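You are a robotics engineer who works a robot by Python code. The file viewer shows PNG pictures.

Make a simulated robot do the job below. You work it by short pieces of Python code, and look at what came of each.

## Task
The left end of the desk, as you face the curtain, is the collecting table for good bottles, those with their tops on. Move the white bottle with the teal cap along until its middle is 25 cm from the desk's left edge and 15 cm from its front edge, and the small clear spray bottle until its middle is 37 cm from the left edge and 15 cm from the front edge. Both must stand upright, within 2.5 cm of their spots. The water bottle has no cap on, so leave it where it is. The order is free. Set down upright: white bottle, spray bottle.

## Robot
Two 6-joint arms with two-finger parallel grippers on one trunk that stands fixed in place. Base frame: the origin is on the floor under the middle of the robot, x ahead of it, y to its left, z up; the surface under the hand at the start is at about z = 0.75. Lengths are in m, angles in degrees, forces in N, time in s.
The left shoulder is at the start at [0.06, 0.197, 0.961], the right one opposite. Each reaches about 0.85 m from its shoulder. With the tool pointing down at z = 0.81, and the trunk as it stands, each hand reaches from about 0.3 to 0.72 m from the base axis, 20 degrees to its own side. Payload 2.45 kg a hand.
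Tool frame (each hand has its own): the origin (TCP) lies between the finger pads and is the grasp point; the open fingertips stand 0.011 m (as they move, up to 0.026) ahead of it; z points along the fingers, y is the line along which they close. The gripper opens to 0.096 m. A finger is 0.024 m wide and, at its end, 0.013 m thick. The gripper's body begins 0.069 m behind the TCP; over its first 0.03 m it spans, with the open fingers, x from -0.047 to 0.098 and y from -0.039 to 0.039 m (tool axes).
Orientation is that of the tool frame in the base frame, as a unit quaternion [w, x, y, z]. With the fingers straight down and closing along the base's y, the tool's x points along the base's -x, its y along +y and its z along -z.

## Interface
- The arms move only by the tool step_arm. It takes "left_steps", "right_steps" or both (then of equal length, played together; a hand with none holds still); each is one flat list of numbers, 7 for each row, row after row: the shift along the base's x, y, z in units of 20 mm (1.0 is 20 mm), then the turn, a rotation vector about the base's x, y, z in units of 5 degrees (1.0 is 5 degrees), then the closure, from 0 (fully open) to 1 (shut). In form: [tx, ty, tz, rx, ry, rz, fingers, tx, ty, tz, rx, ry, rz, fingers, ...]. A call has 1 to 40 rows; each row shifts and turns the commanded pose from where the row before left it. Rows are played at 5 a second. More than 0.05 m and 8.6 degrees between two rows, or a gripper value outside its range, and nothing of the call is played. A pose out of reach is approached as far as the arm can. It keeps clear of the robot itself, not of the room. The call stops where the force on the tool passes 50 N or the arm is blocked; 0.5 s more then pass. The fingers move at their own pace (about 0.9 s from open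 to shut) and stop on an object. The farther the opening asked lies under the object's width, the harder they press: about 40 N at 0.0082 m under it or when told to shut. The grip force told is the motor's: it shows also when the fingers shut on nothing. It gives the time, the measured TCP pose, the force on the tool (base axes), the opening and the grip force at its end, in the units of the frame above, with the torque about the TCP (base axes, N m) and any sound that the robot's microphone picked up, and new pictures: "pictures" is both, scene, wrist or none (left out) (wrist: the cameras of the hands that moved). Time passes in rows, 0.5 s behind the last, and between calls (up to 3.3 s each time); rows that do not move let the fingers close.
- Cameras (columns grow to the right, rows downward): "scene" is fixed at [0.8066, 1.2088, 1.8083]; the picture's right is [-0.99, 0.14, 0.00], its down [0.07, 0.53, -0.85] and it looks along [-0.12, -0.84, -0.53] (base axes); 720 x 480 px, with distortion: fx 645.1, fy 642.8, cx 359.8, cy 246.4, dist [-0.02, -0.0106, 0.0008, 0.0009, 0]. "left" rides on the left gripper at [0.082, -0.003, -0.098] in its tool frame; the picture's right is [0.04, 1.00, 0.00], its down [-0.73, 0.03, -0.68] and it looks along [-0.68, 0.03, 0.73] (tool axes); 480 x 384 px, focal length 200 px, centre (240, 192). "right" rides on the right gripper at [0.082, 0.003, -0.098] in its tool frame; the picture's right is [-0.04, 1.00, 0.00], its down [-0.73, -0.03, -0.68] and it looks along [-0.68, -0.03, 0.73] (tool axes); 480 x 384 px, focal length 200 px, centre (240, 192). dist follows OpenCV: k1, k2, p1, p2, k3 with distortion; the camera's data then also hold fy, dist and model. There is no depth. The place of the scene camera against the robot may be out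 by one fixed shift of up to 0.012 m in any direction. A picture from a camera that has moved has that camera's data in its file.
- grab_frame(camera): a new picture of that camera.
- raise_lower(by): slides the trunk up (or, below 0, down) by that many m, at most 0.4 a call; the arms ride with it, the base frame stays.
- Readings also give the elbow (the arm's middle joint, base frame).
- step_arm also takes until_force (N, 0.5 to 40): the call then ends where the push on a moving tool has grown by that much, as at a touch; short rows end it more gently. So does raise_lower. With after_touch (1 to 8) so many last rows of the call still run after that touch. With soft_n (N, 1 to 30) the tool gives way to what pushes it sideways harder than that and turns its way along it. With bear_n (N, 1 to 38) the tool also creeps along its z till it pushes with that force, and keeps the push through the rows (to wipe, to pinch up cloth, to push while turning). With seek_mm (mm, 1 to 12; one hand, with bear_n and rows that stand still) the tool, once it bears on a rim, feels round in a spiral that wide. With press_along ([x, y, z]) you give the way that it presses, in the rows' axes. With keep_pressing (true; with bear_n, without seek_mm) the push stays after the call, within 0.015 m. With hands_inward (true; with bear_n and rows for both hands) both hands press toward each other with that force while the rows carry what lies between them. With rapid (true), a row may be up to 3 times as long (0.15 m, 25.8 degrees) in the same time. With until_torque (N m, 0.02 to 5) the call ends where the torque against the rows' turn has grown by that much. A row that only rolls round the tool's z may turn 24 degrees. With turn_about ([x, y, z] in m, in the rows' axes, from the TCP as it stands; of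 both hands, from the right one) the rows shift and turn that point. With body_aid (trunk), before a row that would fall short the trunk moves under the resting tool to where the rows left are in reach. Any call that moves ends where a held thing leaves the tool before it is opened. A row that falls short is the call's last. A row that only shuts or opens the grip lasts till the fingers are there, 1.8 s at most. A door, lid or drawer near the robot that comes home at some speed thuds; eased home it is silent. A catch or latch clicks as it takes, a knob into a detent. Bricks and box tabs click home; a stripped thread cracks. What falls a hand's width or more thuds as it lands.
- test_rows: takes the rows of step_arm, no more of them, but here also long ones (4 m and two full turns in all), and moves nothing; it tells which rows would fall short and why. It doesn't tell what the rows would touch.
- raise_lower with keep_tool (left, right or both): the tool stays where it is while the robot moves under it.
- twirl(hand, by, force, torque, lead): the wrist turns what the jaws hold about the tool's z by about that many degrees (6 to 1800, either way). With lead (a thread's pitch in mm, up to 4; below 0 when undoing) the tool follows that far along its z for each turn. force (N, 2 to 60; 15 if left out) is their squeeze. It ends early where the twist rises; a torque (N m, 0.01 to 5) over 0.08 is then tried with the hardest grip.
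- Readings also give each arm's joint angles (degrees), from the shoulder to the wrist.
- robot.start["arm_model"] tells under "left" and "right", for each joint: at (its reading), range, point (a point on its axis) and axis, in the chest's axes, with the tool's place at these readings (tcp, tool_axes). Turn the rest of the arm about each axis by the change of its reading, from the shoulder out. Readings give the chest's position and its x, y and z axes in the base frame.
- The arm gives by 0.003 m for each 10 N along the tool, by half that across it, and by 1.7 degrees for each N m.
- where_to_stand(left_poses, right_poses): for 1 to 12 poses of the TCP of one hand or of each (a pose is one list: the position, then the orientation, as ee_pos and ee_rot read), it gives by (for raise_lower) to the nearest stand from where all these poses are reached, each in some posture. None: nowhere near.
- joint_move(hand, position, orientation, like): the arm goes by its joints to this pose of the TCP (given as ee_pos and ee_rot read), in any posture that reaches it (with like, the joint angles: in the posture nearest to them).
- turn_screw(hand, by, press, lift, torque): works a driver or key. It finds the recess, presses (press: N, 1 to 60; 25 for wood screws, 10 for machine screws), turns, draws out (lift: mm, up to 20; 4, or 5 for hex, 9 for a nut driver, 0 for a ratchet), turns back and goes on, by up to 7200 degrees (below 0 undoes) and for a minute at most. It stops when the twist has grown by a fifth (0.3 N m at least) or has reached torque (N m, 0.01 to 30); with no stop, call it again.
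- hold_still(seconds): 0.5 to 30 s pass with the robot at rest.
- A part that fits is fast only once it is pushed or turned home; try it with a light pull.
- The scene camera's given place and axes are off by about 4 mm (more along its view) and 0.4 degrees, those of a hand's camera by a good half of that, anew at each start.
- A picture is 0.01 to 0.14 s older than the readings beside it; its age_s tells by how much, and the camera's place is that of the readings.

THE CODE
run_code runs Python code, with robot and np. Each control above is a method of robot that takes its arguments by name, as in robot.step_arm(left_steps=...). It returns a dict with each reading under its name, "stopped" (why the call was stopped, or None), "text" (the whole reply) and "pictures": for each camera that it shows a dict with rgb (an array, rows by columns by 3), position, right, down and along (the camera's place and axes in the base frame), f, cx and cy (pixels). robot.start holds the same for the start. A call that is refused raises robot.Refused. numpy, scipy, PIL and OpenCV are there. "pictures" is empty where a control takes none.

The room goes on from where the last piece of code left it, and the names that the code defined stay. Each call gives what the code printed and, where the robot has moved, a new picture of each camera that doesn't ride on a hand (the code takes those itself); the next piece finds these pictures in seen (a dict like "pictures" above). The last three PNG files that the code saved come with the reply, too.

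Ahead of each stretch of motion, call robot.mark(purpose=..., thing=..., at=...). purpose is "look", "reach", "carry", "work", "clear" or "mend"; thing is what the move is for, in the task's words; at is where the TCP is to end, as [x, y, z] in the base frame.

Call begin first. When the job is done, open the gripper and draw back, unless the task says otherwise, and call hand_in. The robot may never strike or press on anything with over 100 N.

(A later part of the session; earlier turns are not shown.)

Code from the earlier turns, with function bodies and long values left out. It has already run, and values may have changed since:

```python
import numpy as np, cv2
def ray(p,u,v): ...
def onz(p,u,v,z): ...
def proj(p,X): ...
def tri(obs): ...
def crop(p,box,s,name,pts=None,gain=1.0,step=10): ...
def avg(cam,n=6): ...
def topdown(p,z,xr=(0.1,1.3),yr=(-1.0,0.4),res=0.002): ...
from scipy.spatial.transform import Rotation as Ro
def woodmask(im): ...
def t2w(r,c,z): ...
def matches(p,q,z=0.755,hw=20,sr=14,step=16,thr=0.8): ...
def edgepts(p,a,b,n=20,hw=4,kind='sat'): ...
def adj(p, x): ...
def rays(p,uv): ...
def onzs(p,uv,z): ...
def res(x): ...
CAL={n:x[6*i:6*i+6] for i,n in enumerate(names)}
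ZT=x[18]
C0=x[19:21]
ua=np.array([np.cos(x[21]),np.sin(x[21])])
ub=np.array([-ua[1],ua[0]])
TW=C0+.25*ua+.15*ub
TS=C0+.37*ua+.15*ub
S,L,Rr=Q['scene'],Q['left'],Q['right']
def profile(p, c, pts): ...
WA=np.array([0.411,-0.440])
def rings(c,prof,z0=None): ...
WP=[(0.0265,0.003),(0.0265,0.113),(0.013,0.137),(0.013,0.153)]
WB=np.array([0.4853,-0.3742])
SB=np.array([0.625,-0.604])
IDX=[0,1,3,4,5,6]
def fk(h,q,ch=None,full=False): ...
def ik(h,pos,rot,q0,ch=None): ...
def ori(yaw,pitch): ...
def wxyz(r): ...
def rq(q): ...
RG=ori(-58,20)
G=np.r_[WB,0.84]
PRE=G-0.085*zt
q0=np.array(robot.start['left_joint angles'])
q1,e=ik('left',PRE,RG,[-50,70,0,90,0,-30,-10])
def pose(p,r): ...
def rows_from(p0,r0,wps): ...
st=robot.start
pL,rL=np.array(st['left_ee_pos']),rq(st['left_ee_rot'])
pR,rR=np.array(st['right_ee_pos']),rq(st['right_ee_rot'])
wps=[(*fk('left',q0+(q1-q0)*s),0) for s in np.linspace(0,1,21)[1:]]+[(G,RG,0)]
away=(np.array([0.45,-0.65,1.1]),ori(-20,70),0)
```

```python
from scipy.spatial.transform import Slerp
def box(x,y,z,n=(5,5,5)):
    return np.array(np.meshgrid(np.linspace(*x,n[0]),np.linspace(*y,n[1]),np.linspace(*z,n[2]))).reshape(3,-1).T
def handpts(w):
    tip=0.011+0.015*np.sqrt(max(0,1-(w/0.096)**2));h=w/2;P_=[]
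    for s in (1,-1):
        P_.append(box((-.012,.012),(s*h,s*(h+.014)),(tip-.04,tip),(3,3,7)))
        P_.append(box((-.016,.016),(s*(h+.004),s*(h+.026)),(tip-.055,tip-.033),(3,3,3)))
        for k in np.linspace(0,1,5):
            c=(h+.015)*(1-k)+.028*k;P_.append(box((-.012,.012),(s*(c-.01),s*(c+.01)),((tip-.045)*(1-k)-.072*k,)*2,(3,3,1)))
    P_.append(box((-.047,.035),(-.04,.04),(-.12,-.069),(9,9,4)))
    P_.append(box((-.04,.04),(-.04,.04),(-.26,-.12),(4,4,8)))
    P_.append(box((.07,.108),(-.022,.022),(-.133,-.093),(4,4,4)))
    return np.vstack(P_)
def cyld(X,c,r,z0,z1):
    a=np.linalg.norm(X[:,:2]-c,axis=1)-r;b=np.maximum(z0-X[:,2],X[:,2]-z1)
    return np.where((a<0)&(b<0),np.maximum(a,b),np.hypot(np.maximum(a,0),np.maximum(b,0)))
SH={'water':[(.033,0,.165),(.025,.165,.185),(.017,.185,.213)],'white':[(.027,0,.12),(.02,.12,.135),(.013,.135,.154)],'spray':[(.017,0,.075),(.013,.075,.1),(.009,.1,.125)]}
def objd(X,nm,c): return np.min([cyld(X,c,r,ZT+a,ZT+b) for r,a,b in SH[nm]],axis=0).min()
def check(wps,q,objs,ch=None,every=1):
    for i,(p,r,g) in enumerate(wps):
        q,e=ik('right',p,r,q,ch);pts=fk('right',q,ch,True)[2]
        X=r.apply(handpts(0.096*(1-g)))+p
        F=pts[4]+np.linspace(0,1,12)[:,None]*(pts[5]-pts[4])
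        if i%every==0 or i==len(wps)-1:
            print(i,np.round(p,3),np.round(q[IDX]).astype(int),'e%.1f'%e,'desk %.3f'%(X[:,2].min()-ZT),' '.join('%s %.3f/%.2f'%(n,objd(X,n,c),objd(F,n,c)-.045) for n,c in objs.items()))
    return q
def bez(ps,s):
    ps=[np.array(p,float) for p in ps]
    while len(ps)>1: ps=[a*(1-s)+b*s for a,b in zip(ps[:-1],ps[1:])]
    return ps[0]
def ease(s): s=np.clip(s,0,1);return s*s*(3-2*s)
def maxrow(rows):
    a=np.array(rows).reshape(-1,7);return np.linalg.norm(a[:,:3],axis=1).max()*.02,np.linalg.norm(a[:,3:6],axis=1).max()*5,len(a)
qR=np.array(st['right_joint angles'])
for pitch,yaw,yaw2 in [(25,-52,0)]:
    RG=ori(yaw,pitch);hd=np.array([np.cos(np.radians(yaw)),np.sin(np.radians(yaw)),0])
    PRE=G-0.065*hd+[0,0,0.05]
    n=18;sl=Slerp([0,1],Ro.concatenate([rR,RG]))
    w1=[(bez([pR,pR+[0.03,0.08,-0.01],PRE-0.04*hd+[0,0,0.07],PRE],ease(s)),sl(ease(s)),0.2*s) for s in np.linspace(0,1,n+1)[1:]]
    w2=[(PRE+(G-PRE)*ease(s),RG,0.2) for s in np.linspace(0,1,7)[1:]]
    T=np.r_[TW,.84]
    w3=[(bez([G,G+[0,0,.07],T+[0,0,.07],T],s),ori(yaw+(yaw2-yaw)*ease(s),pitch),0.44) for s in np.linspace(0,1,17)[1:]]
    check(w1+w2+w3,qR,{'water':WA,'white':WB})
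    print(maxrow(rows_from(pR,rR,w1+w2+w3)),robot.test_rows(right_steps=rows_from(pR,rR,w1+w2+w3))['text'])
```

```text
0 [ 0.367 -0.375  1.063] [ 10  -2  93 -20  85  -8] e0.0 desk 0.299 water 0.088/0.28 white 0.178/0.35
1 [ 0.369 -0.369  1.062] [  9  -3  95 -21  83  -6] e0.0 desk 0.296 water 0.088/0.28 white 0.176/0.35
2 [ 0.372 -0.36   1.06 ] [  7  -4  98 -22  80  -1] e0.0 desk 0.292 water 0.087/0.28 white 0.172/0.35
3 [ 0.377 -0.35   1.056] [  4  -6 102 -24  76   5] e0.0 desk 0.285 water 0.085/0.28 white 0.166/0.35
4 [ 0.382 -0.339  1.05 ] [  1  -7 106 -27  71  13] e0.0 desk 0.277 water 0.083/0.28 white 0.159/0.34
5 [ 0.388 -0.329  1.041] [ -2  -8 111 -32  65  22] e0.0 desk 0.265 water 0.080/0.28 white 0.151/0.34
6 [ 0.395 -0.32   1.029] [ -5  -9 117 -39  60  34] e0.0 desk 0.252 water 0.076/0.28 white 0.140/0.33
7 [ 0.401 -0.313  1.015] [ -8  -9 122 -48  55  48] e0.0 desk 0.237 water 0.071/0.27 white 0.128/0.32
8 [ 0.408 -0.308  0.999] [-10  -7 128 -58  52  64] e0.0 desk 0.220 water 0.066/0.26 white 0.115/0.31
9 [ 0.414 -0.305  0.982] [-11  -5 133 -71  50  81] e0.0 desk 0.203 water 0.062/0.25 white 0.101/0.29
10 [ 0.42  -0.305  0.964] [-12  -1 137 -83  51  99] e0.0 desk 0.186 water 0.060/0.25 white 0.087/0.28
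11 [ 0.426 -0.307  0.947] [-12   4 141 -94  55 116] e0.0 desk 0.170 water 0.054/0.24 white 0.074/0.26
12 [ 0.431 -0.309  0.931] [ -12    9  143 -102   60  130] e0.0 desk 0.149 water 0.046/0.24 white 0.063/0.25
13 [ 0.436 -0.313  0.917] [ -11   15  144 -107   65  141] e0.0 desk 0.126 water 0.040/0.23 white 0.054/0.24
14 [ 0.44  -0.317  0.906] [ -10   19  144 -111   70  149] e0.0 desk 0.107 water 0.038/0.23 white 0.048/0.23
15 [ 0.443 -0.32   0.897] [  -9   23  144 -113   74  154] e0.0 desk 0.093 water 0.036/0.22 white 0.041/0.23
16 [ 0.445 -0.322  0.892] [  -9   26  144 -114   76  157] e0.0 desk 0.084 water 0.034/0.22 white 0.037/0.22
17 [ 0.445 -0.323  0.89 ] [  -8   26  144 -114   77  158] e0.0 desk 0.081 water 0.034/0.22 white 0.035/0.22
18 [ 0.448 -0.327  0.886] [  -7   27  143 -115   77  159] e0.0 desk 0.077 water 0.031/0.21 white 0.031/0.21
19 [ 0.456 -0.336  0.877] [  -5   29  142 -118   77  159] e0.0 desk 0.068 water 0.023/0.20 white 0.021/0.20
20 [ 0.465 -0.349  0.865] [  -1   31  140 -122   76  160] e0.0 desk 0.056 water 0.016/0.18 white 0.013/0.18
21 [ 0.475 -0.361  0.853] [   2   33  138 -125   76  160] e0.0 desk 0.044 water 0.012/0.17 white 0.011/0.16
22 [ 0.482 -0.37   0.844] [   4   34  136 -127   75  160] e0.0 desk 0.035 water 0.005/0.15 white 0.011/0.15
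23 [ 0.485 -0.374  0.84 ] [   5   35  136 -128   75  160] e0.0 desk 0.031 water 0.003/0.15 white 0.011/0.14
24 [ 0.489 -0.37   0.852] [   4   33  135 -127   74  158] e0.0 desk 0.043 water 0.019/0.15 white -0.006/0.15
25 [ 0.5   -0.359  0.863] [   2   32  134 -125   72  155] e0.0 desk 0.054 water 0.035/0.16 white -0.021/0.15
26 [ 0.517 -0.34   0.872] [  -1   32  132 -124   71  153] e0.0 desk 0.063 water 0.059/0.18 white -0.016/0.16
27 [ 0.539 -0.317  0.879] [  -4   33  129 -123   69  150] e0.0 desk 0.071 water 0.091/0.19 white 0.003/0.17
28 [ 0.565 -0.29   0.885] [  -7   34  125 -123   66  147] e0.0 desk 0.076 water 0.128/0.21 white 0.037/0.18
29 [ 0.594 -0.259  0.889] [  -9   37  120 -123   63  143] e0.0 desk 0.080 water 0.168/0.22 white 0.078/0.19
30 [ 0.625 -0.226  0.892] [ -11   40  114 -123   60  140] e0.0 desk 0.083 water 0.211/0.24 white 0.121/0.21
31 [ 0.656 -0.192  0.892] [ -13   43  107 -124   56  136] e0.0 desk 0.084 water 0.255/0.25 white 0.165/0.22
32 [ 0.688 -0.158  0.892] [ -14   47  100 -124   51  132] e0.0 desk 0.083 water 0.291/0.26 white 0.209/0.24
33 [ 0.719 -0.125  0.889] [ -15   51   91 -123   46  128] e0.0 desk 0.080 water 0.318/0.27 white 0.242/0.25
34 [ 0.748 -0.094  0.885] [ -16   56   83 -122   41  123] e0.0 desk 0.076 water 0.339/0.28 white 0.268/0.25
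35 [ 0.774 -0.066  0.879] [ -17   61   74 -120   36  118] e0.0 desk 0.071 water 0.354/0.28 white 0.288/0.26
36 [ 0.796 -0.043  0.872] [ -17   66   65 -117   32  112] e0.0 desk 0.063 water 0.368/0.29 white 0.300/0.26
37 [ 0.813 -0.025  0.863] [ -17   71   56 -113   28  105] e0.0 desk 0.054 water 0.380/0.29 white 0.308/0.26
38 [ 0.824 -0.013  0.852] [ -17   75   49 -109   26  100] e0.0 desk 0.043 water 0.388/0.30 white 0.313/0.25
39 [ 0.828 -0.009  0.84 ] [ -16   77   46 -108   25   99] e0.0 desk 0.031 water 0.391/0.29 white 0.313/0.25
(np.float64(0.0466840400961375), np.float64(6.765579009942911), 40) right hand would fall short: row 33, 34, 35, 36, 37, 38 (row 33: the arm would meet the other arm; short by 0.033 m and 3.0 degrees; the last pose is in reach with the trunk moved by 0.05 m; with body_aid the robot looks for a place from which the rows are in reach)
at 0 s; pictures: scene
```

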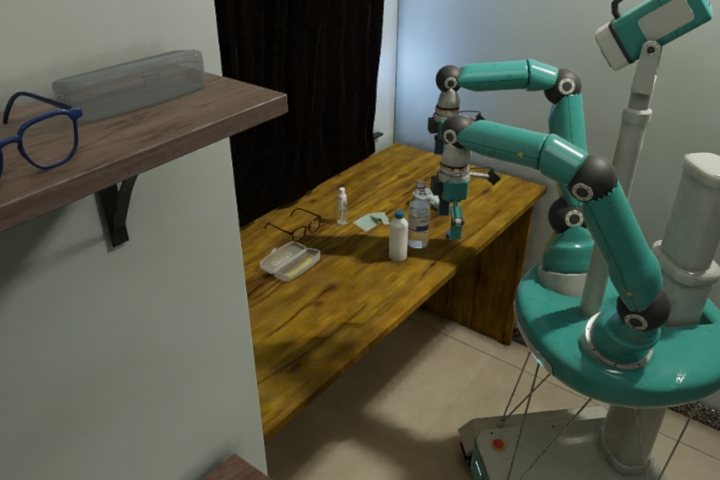

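```python
def tool_on_x(p,pos,rot,u,v,x):
    O,d=ray(p,u,v);O=rot.inv().apply(O-pos);d=rot.inv().apply(d);return O+d*(x-O[0])/d[0]
crop(Rr,(75,150,195,300),7,'a3.png',gain=1.6)
WAP=[(0.0315,0.008),(0.0315,0.145),(0.016,0.195),(0.0135,0.211)]
crop(Rr,(160,70,240,180),9,'b3.png',pts=proj(Rr,rings(WA,WAP)))
crop(L,(0,0,60,80),9,'c3.png',pts=proj(L,rings(WA,WAP[:1])))
for nm,u,v,x in [('disc c',372.5,213,.0155),('disc outer',390.5,218,.0145),('disc inner',355,211,.0145),('tip in',314.5,158,.012),('tip out',337,162,.012),('tip in far',307.5,186,-.012),('back out',360,203,.012),('pad back',339,212,.012)]:
    print(nm,tool_on_x(Rr,pR,rR,u,v,x))
print(profile(S,WA,[(407.5,241),(427.5,241),(408.5,205),(429.7,205)]))
```

```text
disc c [ 0.0155  0.058  -0.0416]
disc outer [ 0.0145  0.0648 -0.0438]
disc inner [ 0.0145  0.0518 -0.0394]
tip in [0.012  0.0471 0.0064]
tip out [0.012  0.0591 0.0015]
tip in far [-0.012   0.0478  0.0076]
back out [ 0.012   0.058  -0.0324]
pad back [ 0.012   0.0463 -0.0377]
[[-0.0294  0.0068]
 [ 0.0318  0.0109]
 [-0.0315  0.1334]
 [ 0.0311  0.137 ]]
at 0 s; pictures: a3.png, b3.png, c3.png
```

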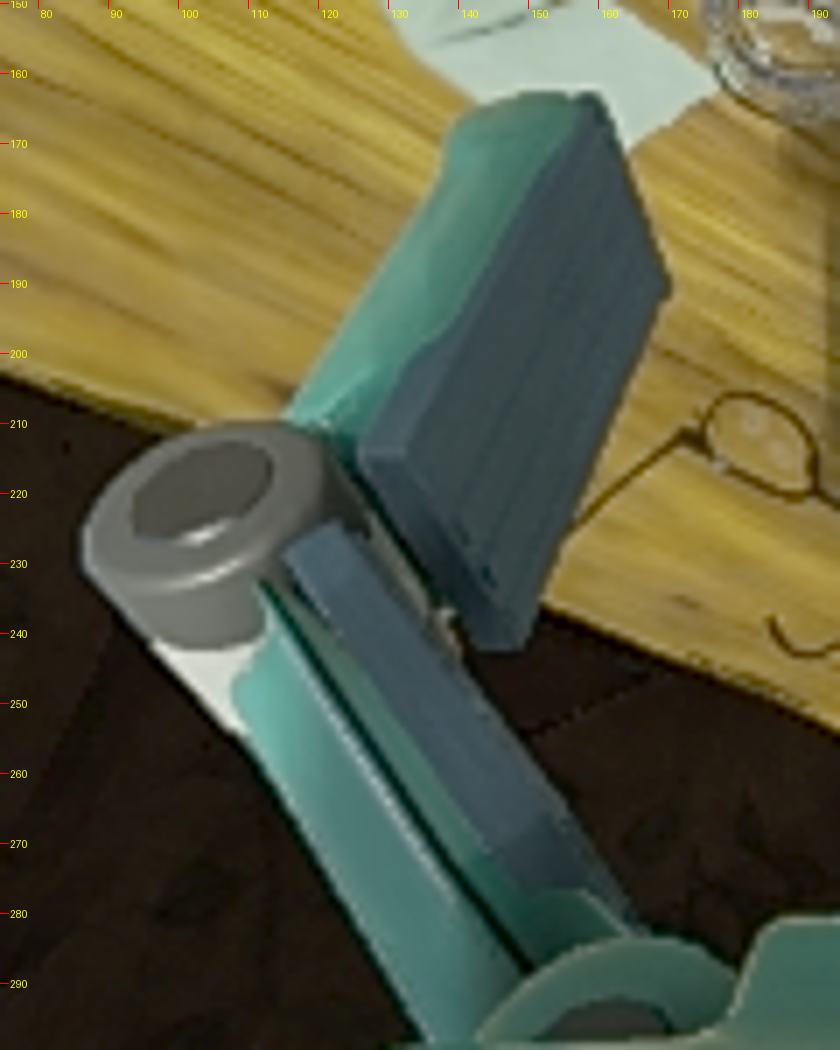

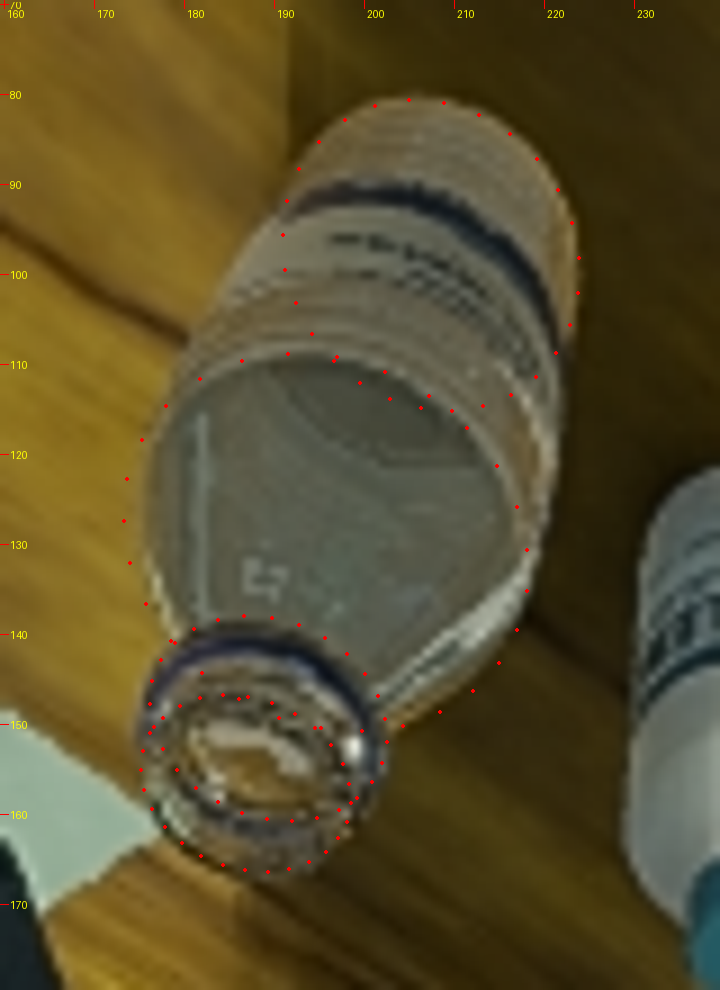

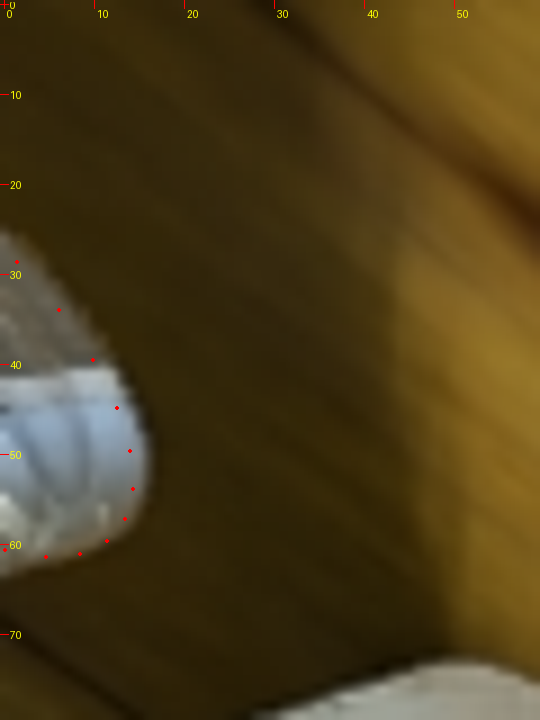

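```python
WA=np.array([0.411,-0.439]);SH['water'][0]=(.032,0,.165)
def handpts(w):
    tip=0.011+0.015*np.sqrt(max(0,1-(w/0.096)**2));h=w/2;P_=[]
    for s in (1,-1):
        P_.append(box((-.012,.012),(s*h,s*(h+.014)),(tip-.047,tip),(3,3,8)))
        P_.append(box((-.016,.016),(s*(h+.004),s*(h+.019)),(tip-.058,tip-.042),(3,3,3)))
        for k in np.linspace(0,1,5):
            c=(h+.011)*(1-k)+.025*k;P_.append(box((-.012,.012),(s*(c-.009),s*(c+.009)),((tip-.05)*(1-k)-.075*k,)*2,(3,3,1)))
    P_.append(box((-.047,.035),(-.04,.04),(-.12,-.069),(9,9,4)))
    P_.append(box((-.04,.04),(-.04,.04),(-.26,-.12),(4,4,8)))
    P_.append(box((.07,.108),(-.022,.022),(-.133,-.093),(4,4,4)))
    return np.vstack(P_)
pitch,yaw,yaw2=23,-48,0
RG=ori(yaw,pitch);hd=np.array([np.cos(np.radians(yaw)),np.sin(np.radians(yaw)),0])
PRE=G-0.065*hd+[0,0,0.045]
n=17;sl=Slerp([0,1],Ro.concatenate([rR,RG]));ss=np.linspace(0,1,n+1)[1:]
w1=[(bez([pR,pR+[0.03,0.08,-0.01],PRE-0.02*hd+[0.01,0.01,0.07],PRE],ease(s)),sl(ease(s)),0.23*min(1,s*17/6)) for s in ss]
pL1=np.array([0.42,0.15,1.063]);slL=Slerp([0,1],Ro.concatenate([rL,ori(-20,90)]))
wl=[(pL+(pL1-pL)*ease(s),slL(ease(s)),0) for s in ss]
w2=[(PRE+(G-PRE)*ease(s),RG,0.23) for s in np.linspace(0,1,7)[1:]]
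T=np.r_[TW,.84]
w3=[(bez([G,G+[0,0,.06],T+[0,0,.06],T],s),ori(yaw+(yaw2-yaw)*ease(s),pitch),0.44) for s in np.linspace(0,1,17)[1:]]
check(w1+w2+w3,qR,{'water':WA,'white':WB})
allw=w1+w2+w3
print(maxrow(rows_from(pR,rR,w1)),robot.test_rows(right_steps=rows_from(pR,rR,allw),left_steps=rows_from(pL,rL,wl+[wl[-1]]*(len(allw)-n)))['text'])
```

```text
0 [ 0.367 -0.374  1.063] [ 10  -2  93 -20  85  -8] e0.0 desk 0.297 water 0.087/0.28 white 0.176/0.35
1 [ 0.369 -0.368  1.062] [  9  -3  95 -21  82  -5] e0.0 desk 0.293 water 0.085/0.28 white 0.173/0.35
2 [ 0.374 -0.359  1.059] [  6  -4  99 -22  79  -1] e0.0 desk 0.288 water 0.083/0.28 white 0.167/0.35
3 [ 0.379 -0.348  1.054] [  4  -6 103 -25  74   6] e0.0 desk 0.280 water 0.081/0.28 white 0.160/0.35
4 [ 0.386 -0.337  1.047] [  1  -7 108 -28  68  14] e0.0 desk 0.270 water 0.078/0.28 white 0.150/0.34
5 [ 0.393 -0.327  1.036] [ -2  -9 113 -34  62  24] e0.0 desk 0.257 water 0.075/0.28 white 0.139/0.33
6 [ 0.402 -0.319  1.022] [ -5  -9 119 -42  56  37] e0.0 desk 0.242 water 0.069/0.27 white 0.126/0.32
7 [ 0.41  -0.314  1.006] [ -7  -8 125 -53  50  53] e0.0 desk 0.225 water 0.064/0.26 white 0.112/0.31
8 [ 0.418 -0.311  0.987] [ -8  -6 131 -67  47  72] e0.0 desk 0.207 water 0.059/0.25 white 0.096/0.29
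9 [ 0.425 -0.31   0.968] [ -9  -3 137 -82  47  92] e0.0 desk 0.189 water 0.057/0.24 white 0.080/0.27
10 [ 0.431 -0.311  0.949] [ -9   2 141 -96  50 112] e0.0 desk 0.171 water 0.050/0.23 white 0.064/0.26
11 [ 0.435 -0.314  0.931] [  -9    7  144 -107   56  129] e0.0 desk 0.148 water 0.043/0.22 white 0.052/0.25
12 [ 0.438 -0.317  0.916] [  -8   13  146 -114   63  141] e0.0 desk 0.122 water 0.037/0.22 white 0.045/0.24
13 [ 0.44  -0.32   0.903] [  -7   19  147 -118   70  150] e0.0 desk 0.101 water 0.035/0.22 white 0.040/0.23
14 [ 0.441 -0.323  0.893] [  -7   23  147 -120   75  157] e0.0 desk 0.085 water 0.032/0.22 white 0.036/0.22
15 [ 0.442 -0.325  0.887] [  -6   26  147 -121   78  161] e0.0 desk 0.075 water 0.031/0.21 white 0.033/0.22
16 [ 0.442 -0.326  0.885] [  -6   27  147 -122   79  162] e0.0 desk 0.072 water 0.030/0.21 white 0.033/0.22
17 [ 0.445 -0.329  0.882] [  -5   28  147 -123   79  162] e0.0 desk 0.068 water 0.027/0.21 white 0.029/0.21
18 [ 0.453 -0.338  0.873] [  -2   29  145 -126   79  162] e0.0 desk 0.060 water 0.021/0.20 white 0.018/0.20
19 [ 0.464 -0.35   0.862] [   1   31  143 -129   79  162] e0.0 desk 0.049 water 0.016/0.18 white 0.011/0.18
20 [ 0.474 -0.362  0.852] [   4   33  141 -132   78  162] e0.0 desk 0.038 water 0.016/0.16 white 0.010/0.16
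21 [ 0.482 -0.371  0.843] [   6   34  139 -134   78  162] e0.0 desk 0.030 water 0.014/0.15 white 0.010/0.15
22 [ 0.485 -0.374  0.84 ] [   7   35  138 -135   77  162] e0.0 desk 0.027 water 0.012/0.14 white 0.010/0.14
23 [ 0.489 -0.37   0.851] [   6   33  138 -133   76  160] e0.0 desk 0.037 water 0.027/0.15 white -0.006/0.14
24 [ 0.5   -0.359  0.86 ] [   4   32  137 -132   74  158] e0.0 desk 0.046 water 0.042/0.16 white -0.021/0.15
25 [ 0.517 -0.34   0.867] [   1   33  134 -131   73  155] e0.0 desk 0.054 water 0.066/0.17 white -0.018/0.16
26 [ 0.539 -0.317  0.874] [  -2   33  131 -130   70  153] e0.0 desk 0.060 water 0.097/0.18 white 0.010/0.16
27 [ 0.565 -0.29   0.879] [  -5   35  127 -130   68  150] e0.0 desk 0.065 water 0.133/0.20 white 0.043/0.17
28 [ 0.594 -0.259  0.882] [  -8   37  122 -129   65  147] e0.0 desk 0.069 water 0.173/0.21 white 0.083/0.18
29 [ 0.625 -0.226  0.884] [ -10   40  116 -129   61  143] e0.0 desk 0.071 water 0.216/0.23 white 0.125/0.20
30 [ 0.656 -0.192  0.885] [ -12   44  109 -129   57  140] e0.0 desk 0.072 water 0.254/0.24 white 0.169/0.21
31 [ 0.688 -0.158  0.884] [ -14   48  101 -129   53  136] e0.0 desk 0.071 water 0.286/0.25 white 0.206/0.23
32 [ 0.719 -0.125  0.882] [ -15   52   93 -129   48  132] e0.0 desk 0.069 water 0.313/0.26 white 0.238/0.24
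33 [ 0.748 -0.094  0.879] [ -16   57   84 -128   43  128] e0.0 desk 0.065 water 0.333/0.27 white 0.263/0.25
34 [ 0.774 -0.066  0.874] [ -16   62   75 -127   38  123] e0.0 desk 0.060 water 0.350/0.28 white 0.282/0.25
35 [ 0.796 -0.043  0.867] [ -16   67   66 -124   33  118] e0.0 desk 0.054 water 0.366/0.29 white 0.295/0.25
36 [ 0.813 -0.025  0.86 ] [ -17   71   58 -120   29  112] e0.0 desk 0.046 water 0.378/0.29 white 0.304/0.25
37 [ 0.824 -0.013  0.851] [ -17   75   51 -117   27  108] e0.0 desk 0.037 water 0.387/0.29 white 0.310/0.25
38 [ 0.828 -0.009  0.84 ] [ -16   77   48 -116   26  107] e0.0 desk 0.027 water 0.390/0.29 white 0.312/0.25
(np.float64(0.02041336310369852), np.float64(7.127682165822954), 17) right hand would fall short: row 15 (row 15: joint 3 at its end (1 is at the shoulder); short by 0.01 m and 4.0 degrees; the last pose is in reach with the trunk moved by 0.05 m; with body_aid the robot looks for a place from which the rows are in reach)
at 0 s; pictures: scene
```

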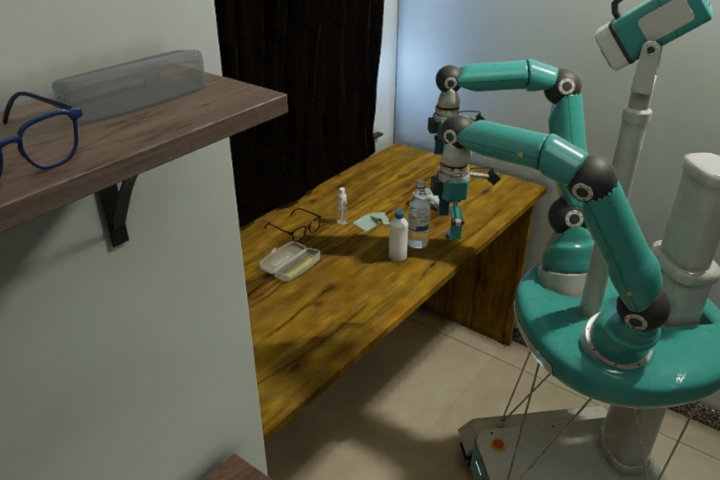

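```python
pitch,yaw,yaw2=26,-54,2
RG=ori(yaw,pitch);hd=np.array([np.cos(np.radians(yaw)),np.sin(np.radians(yaw)),0])
PRE=G-0.058*hd+[0,0,0.045]
n=16;sl=Slerp([0,1],Ro.concatenate([rR,RG]));ss=np.linspace(0,1,n+1)[1:]
w1=[(bez([pR,pR+[0.035,0.08,-0.01],PRE-0.025*hd+[0.005,0.005,0.07],PRE],ease(s)),sl(ease(s)),0.23*min(1,s*n/5)) for s in ss]
wl=[(pL+(pL1-pL)*ease(s),slL(ease(s)),0) for s in ss]
w2=[(PRE+(G-PRE)*ease(s),RG,0.23) for s in np.linspace(0,1,7)[1:]]
w3=[(bez([G,G+[0,0,.06],T+[0,0,.06],T],s),ori(yaw+(yaw2-yaw)*ease(s),pitch),0.44) for s in np.linspace(0,1,17)[1:]]
allw=w1+w2+w3
check(allw,qR,{'water':WA,'white':WB})
print(maxrow(rows_from(pR,rR,w1)),robot.test_rows(right_steps=rows_from(pR,rR,allw),left_steps=rows_from(pL,rL,wl+[wl[-1]]*(len(allw)-n)))['text'])
```

```text
0 [ 0.367 -0.374  1.063] [ 10  -2  93 -20  85  -8] e0.0 desk 0.297 water 0.086/0.28 white 0.176/0.35
1 [ 0.37  -0.367  1.062] [  8  -3  96 -21  82  -5] e0.0 desk 0.292 water 0.084/0.28 white 0.171/0.35
2 [ 0.376 -0.357  1.058] [  6  -4  99 -23  78   1] e0.0 desk 0.286 water 0.083/0.28 white 0.165/0.35
3 [ 0.383 -0.345  1.053] [  3  -6 103 -26  73   9] e0.0 desk 0.277 water 0.080/0.28 white 0.157/0.34
4 [ 0.391 -0.334  1.044] [ -1  -7 108 -30  67  19] e0.0 desk 0.266 water 0.077/0.28 white 0.146/0.34
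5 [ 0.4   -0.324  1.031] [ -4  -7 114 -37  61  31] e0.0 desk 0.252 water 0.073/0.27 white 0.134/0.33
6 [ 0.409 -0.317  1.015] [ -6  -7 120 -46  56  46] e0.0 desk 0.235 water 0.067/0.26 white 0.119/0.31
7 [ 0.418 -0.313  0.997] [ -8  -5 126 -58  52  64] e0.0 desk 0.216 water 0.061/0.25 white 0.103/0.30
8 [ 0.426 -0.311  0.977] [-10  -2 131 -72  50  83] e0.0 desk 0.196 water 0.057/0.24 white 0.085/0.28
9 [ 0.434 -0.311  0.956] [-10   2 135 -85  52 103] e0.0 desk 0.177 water 0.053/0.23 white 0.068/0.26
10 [ 0.44  -0.314  0.937] [-10   8 139 -96  56 121] e0.0 desk 0.159 water 0.046/0.23 white 0.053/0.25
11 [ 0.445 -0.317  0.919] [ -10   14  140 -104   62  135] e0.0 desk 0.134 water 0.039/0.22 white 0.043/0.23
12 [ 0.448 -0.321  0.905] [  -9   19  141 -108   67  145] e0.0 desk 0.111 water 0.036/0.22 white 0.038/0.22
13 [ 0.45  -0.324  0.894] [  -8   24  141 -111   72  152] e0.0 desk 0.093 water 0.034/0.22 white 0.032/0.22
14 [ 0.451 -0.326  0.887] [  -8   26  141 -112   75  156] e0.0 desk 0.082 water 0.032/0.22 white 0.029/0.21
15 [ 0.451 -0.327  0.885] [  -8   27  141 -113   76  158] e0.0 desk 0.078 water 0.032/0.21 white 0.028/0.21
16 [ 0.454 -0.331  0.882] [  -7   28  141 -114   76  158] e0.0 desk 0.075 water 0.029/0.21 white 0.024/0.21
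17 [ 0.46  -0.339  0.873] [  -4   29  140 -116   76  158] e0.0 desk 0.067 water 0.023/0.20 white 0.015/0.19
18 [ 0.468 -0.351  0.862] [  -1   31  138 -119   75  159] e0.0 desk 0.056 water 0.017/0.18 white 0.010/0.18
19 [ 0.476 -0.362  0.852] [   1   33  136 -122   75  159] e0.0 desk 0.045 water 0.015/0.17 white 0.010/0.16
20 [ 0.483 -0.371  0.843] [   3   34  135 -124   74  159] e0.0 desk 0.037 water 0.015/0.16 white 0.010/0.14
21 [ 0.485 -0.374  0.84 ] [   4   35  134 -125   74  159] e0.0 desk 0.033 water 0.015/0.15 white 0.010/0.14
22 [ 0.489 -0.37   0.851] [   3   33  134 -123   73  157] e0.0 desk 0.044 water 0.029/0.16 white -0.006/0.14
23 [ 0.5   -0.359  0.86 ] [   1   32  133 -123   72  155] e0.0 desk 0.053 water 0.044/0.17 white -0.021/0.15
24 [ 0.517 -0.34   0.867] [  -1   33  131 -122   70  152] e0.0 desk 0.061 water 0.068/0.18 white -0.020/0.16
25 [ 0.539 -0.317  0.874] [  -4   33  128 -122   68  150] e0.0 desk 0.067 water 0.099/0.19 white 0.010/0.17
26 [ 0.565 -0.29   0.879] [  -7   35  124 -122   66  146] e0.0 desk 0.072 water 0.135/0.20 white 0.046/0.18
27 [ 0.594 -0.259  0.882] [  -9   37  119 -122   63  143] e0.0 desk 0.076 water 0.175/0.22 white 0.085/0.19
28 [ 0.625 -0.226  0.884] [ -11   40  113 -123   59  140] e0.0 desk 0.078 water 0.218/0.23 white 0.127/0.21
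29 [ 0.656 -0.192  0.885] [ -13   44  107 -123   55  136] e0.0 desk 0.078 water 0.258/0.25 white 0.170/0.22
30 [ 0.688 -0.158  0.884] [ -14   47  100 -124   50  132] e0.0 desk 0.078 water 0.290/0.26 white 0.209/0.23
31 [ 0.719 -0.125  0.882] [ -15   52   91 -124   45  128] e0.0 desk 0.076 water 0.315/0.26 white 0.240/0.24
32 [ 0.748 -0.094  0.879] [ -16   56   83 -123   40  123] e0.0 desk 0.072 water 0.334/0.27 white 0.265/0.25
33 [ 0.774 -0.066  0.874] [ -16   61   74 -121   34  117] e0.0 desk 0.067 water 0.349/0.28 white 0.282/0.25
34 [ 0.796 -0.043  0.867] [ -16   66   65 -117   30  111] e0.0 desk 0.061 water 0.362/0.28 white 0.294/0.25
35 [ 0.813 -0.025  0.86 ] [ -16   71   56 -112   26  103] e0.0 desk 0.053 water 0.374/0.29 white 0.301/0.25
36 [ 0.824 -0.013  0.851] [ -16   74   50 -107   23   97] e0.0 desk 0.044 water 0.381/0.29 white 0.306/0.25
37 [ 0.828 -0.009  0.84 ] [ -16   77   47 -106   22   96] e0.0 desk 0.033 water 0.384/0.29 white 0.306/0.25
(np.float64(0.021827656919659263), np.float64(7.641829487118045), 16) every row is in reach
at 0 s; pictures: scene
```

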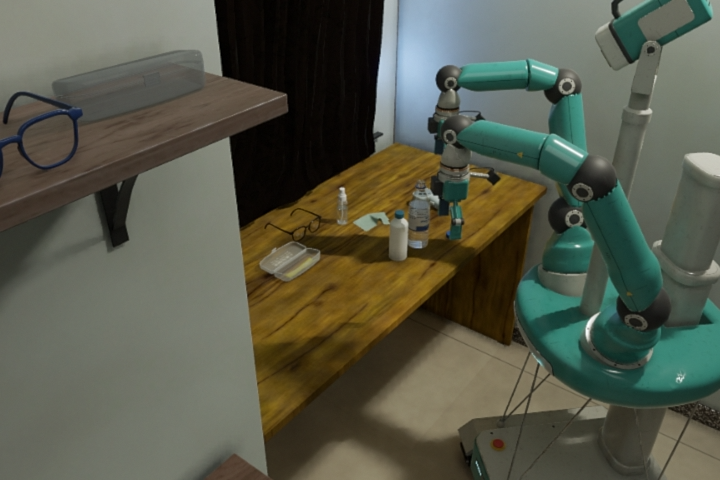

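```python
n=19;ss=np.linspace(0,1,n+1)[1:]
w1=[(bez([pR,pR+[0.035,0.08,-0.01],PRE-0.025*hd+[0.005,0.005,0.07],PRE],ease(s)),sl(ease(s)),0.23*min(1,s*n/5)) for s in ss]
wl=[(pL+(pL1-pL)*ease(s),slL(ease(s)),0) for s in ss]
robot.mark(purpose='reach',thing='white bottle with the teal cap',at=[float(v) for v in G])
r=robot.step_arm(right_steps=rows_from(pR,rR,w1),left_steps=rows_from(pL,rL,wl),pictures='wrist')
print(r['text'])
def cam(c,n=4):
    p=avg(c,n)
    if c!='scene': p['cx']=239.5;p['cy']=191.5
    return p,adj(p,CAL[c])
R1raw,R1=cam('right');L1raw,L1=cam('left')
print(np.array(r['right_ee_pos'])-PRE,np.degrees((rq(r['right_ee_rot'])*RG.inv()).as_rotvec()))
SP=[(0.0165,0.002),(0.0165,0.068),(0.013,0.097),(0.009,0.122)]
crop(R1,(0,0,480,384),3,'r1.png',pts=proj(R1,np.vstack([rings(WB,WP),rings(WA,WAP),rings(SB,SP)])),step=20)
crop(L1,(0,0,480,384),2,'l1.png',pts=proj(L1,np.array([np.r_[C0+a*ua+b*ub,ZT] for a,b in [(0,0),(.25,.15),(.37,.15),(.25,0),(.37,0),(0,.15),(0,.3)]])),step=20)
```

```text
time_s: 5.0
left_ee_pos: [0.4218, 0.1485, 1.065]
left_ee_rot: [0.003, 0.171, 0.985, -0.003]
left_ft_force: [0.7, -1.3, 0.3]
left_wrist_torque: [0.04, 0.04, -0.01]
left_width: 0.0958
left_gripper_force: 0.0
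left_joint angles: [-23.5, 12.4, 0.0, 90.4, -18.1, 85.4, 6.5]
left_elbow: [0.1591, 0.2674, 1.2795]
right_ee_pos: [0.4509, -0.328, 0.8865]
right_ee_rot: [0.473, 0.384, 0.756, -0.242]
right_ft_force: [-0.6, -0.5, 0.7]
right_wrist_torque: [0.02, -0.03, 0.03]
right_width: 0.0732
right_gripper_force: 0.1
right_joint angles: [-8.1, 26.8, 0.0, 141.4, -112.0, 76.2, 157.0]
right_elbow: [0.242, -0.2699, 1.2371]
left joints allow a turn about the tool's z of: [170.0, -160.0]
right joints allow a turn about the tool's z of: [10.0, -330.0]
trunk travel left (down, up): [-0.436, 0.154]
chest position: [0.0002, -0.0004, 0.9599]
chest axes: [[1.0, 0.0001, -0.0005], [-0.0001, 1.0, 0.0], [0.0005, 0.0, 1.0]]
[-0.0003 -0.0007  0.0015] [-0.2038  0.0386  0.0502]
at 5 s; pictures: scene, r1.png, l1.png
```

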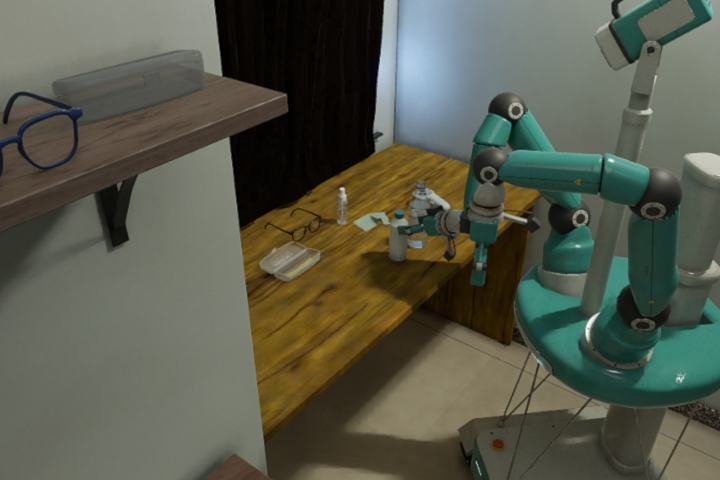

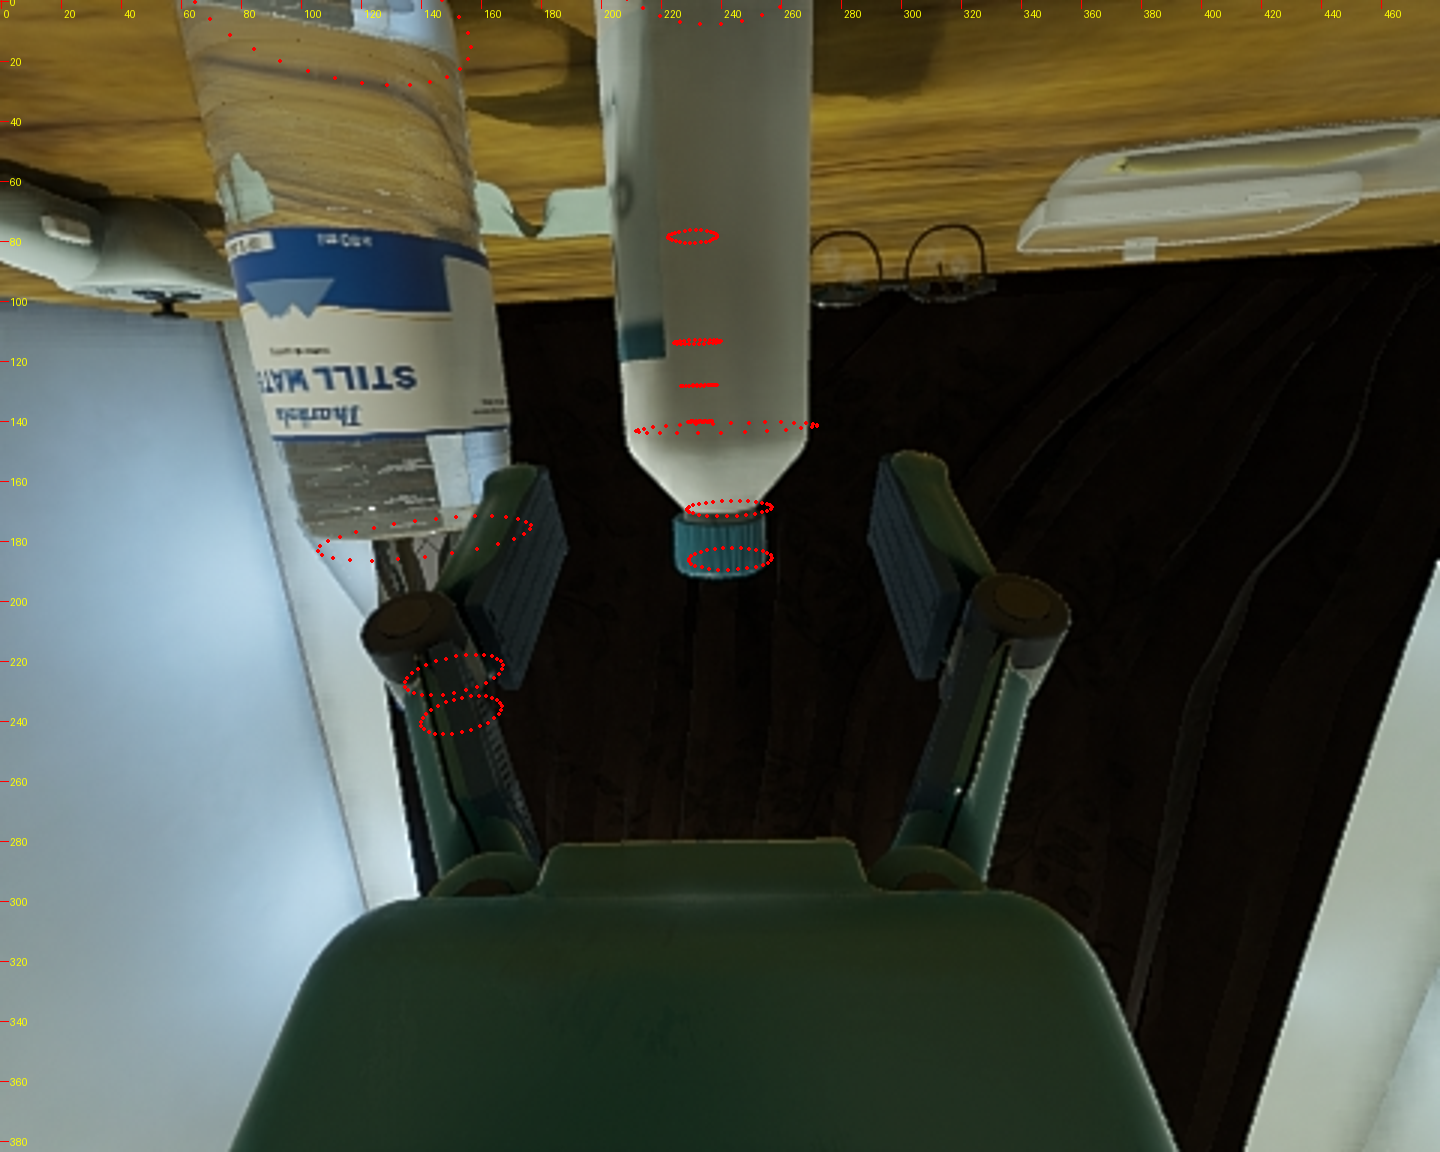

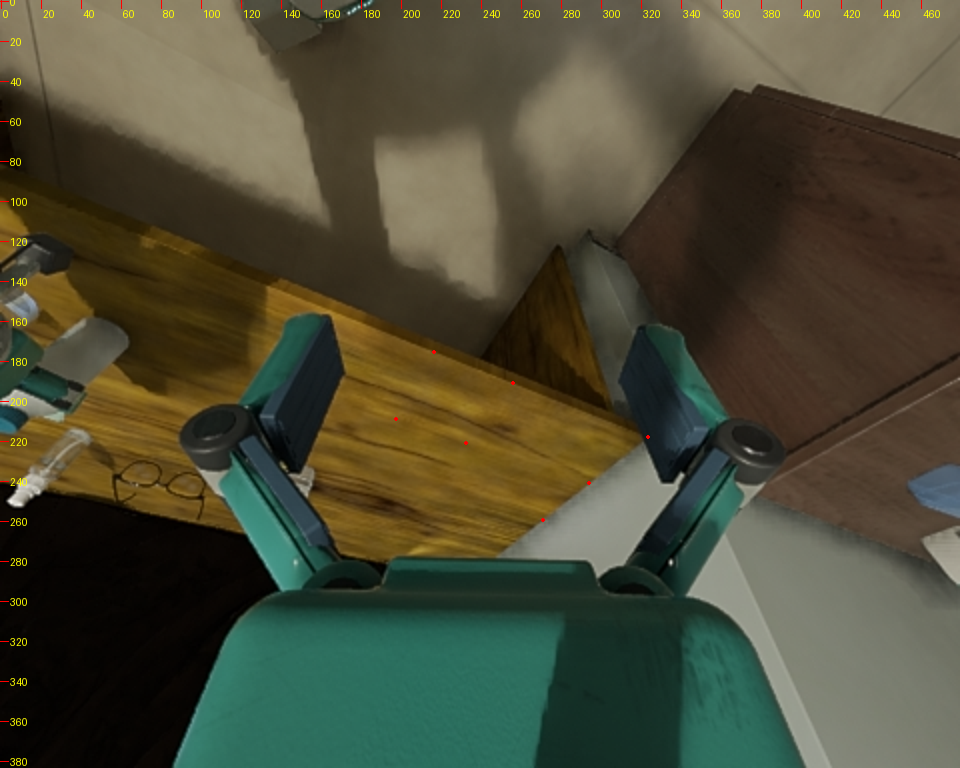

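```python
pc,rc=np.array(r['right_ee_pos']),rq(r['right_ee_rot'])
for a,b,x_ in [((181.5,155),(293.5,151.5),.012),((188.7,182),(288.5,178.5),-.012),((136,205),(340,198.5),.0155)]:
    A_=tool_on_x(R1,pc,rc,*a,x_);B_=tool_on_x(R1,pc,rc,*b,x_);print(A_,B_,(A_+B_)/2)
print(profile(R1,WB,[(199,20),(270,20),(208,140),(268.5,140),(224,180),(254.7,180),(239,191)]))
print(profile(R1,WA,[(64,30),(153,30),(90,140),(169.5,140)]))
print(RG.apply([0,1,0]))
crop(L1,(0,150,80,265),9,'l1c.png',pts=proj(L1,np.vstack([rings(WB,WP),rings(SB,SP)])))
```

```text
[ 0.012  -0.0395  0.0175] [0.012  0.0352 0.0174] [ 0.012  -0.0022  0.0174]
[-0.012  -0.0398  0.0179] [-0.012   0.0352  0.0187] [-0.012  -0.0023  0.0183]
[ 0.0155 -0.0501 -0.0317] [ 0.0155  0.0472 -0.0307] [ 0.0155 -0.0014 -0.0312]
[[ 0.0299  0.0224]
 [-0.0237  0.0243]
 [ 0.0298  0.1105]
 [-0.0236  0.1121]
 [ 0.0176  0.1471]
 [-0.0111  0.1479]
 [ 0.0039  0.1582]]
[[ 0.0356  0.0279]
 [-0.0273  0.0182]
 [ 0.0357  0.1071]
 [-0.0293  0.1101]]
[0.809  0.5878 0.    ]
at 5 s; pictures: l1c.png
```

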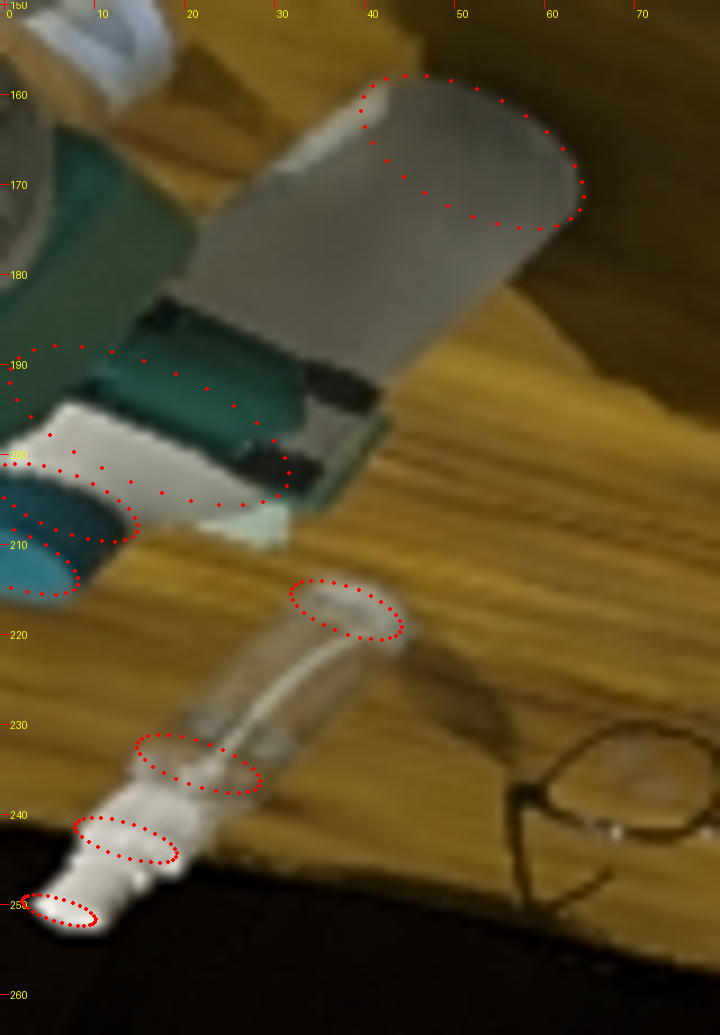

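```python
GW=0.51
w2=[(PRE+(G-PRE)*ease(s),RG,0.23) for s in np.linspace(0,1,8)[1:]]+[(G,RG,0.23),(G,RG,GW),(G,RG,GW)]
r=robot.step_arm(right_steps=rows_from(PRE,RG,w2),pictures='wrist')
print(r['text']);rg=r
R2raw,R2=cam('right');L2raw,L2=cam('left');S2raw,S2=cam('scene')
crop(R2,(0,0,480,384),2,'r2.png',step=20)
crop(S2,(370,160,500,290),7,'s2.png')
```

```text
time_s: 7.8
left_ee_pos: [0.4219, 0.1485, 1.0649]
left_ee_rot: [0.003, 0.171, 0.985, -0.003]
left_ft_force: [0.1, -0.3, -0.2]
left_mean force: [-0.23, 0.08, -0.08]
left_wrist_torque: [0.01, -0.02, 0.01]
left_width: 0.0958
left_gripper_force: 0.0
left_joint angles: [-23.5, 12.4, 0.0, 90.4, -18.1, 85.3, 6.5]
left_elbow: [0.1591, 0.2674, 1.2795]
right_ee_pos: [0.4858, -0.3737, 0.8404]
right_ee_rot: [0.473, 0.384, 0.755, -0.243]
right_ft_force: [0.7, -1.3, 0.9]
right_mean force: [0.02, -0.31, 0.07]
right_wrist_torque: [0.02, -0.02, 0.0]
right_width: 0.0499
right_gripper_force: 11.7
right_joint angles: [4.0, 34.4, 0.0, 134.4, -124.3, 74.4, 158.7]
right_elbow: [0.2755, -0.3013, 1.1948]
right joints allow a turn about the tool's z of: [10.0, -330.0]
trunk travel left (down, up): [-0.436, 0.154]
chest position: [0.0002, -0.0003, 0.9599]
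chest axes: [[1.0, 0.0001, -0.0005], [-0.0001, 1.0, 0.0], [0.0005, 0.0, 1.0]]
at 8 s; pictures: scene, r2.png, s2.png
```

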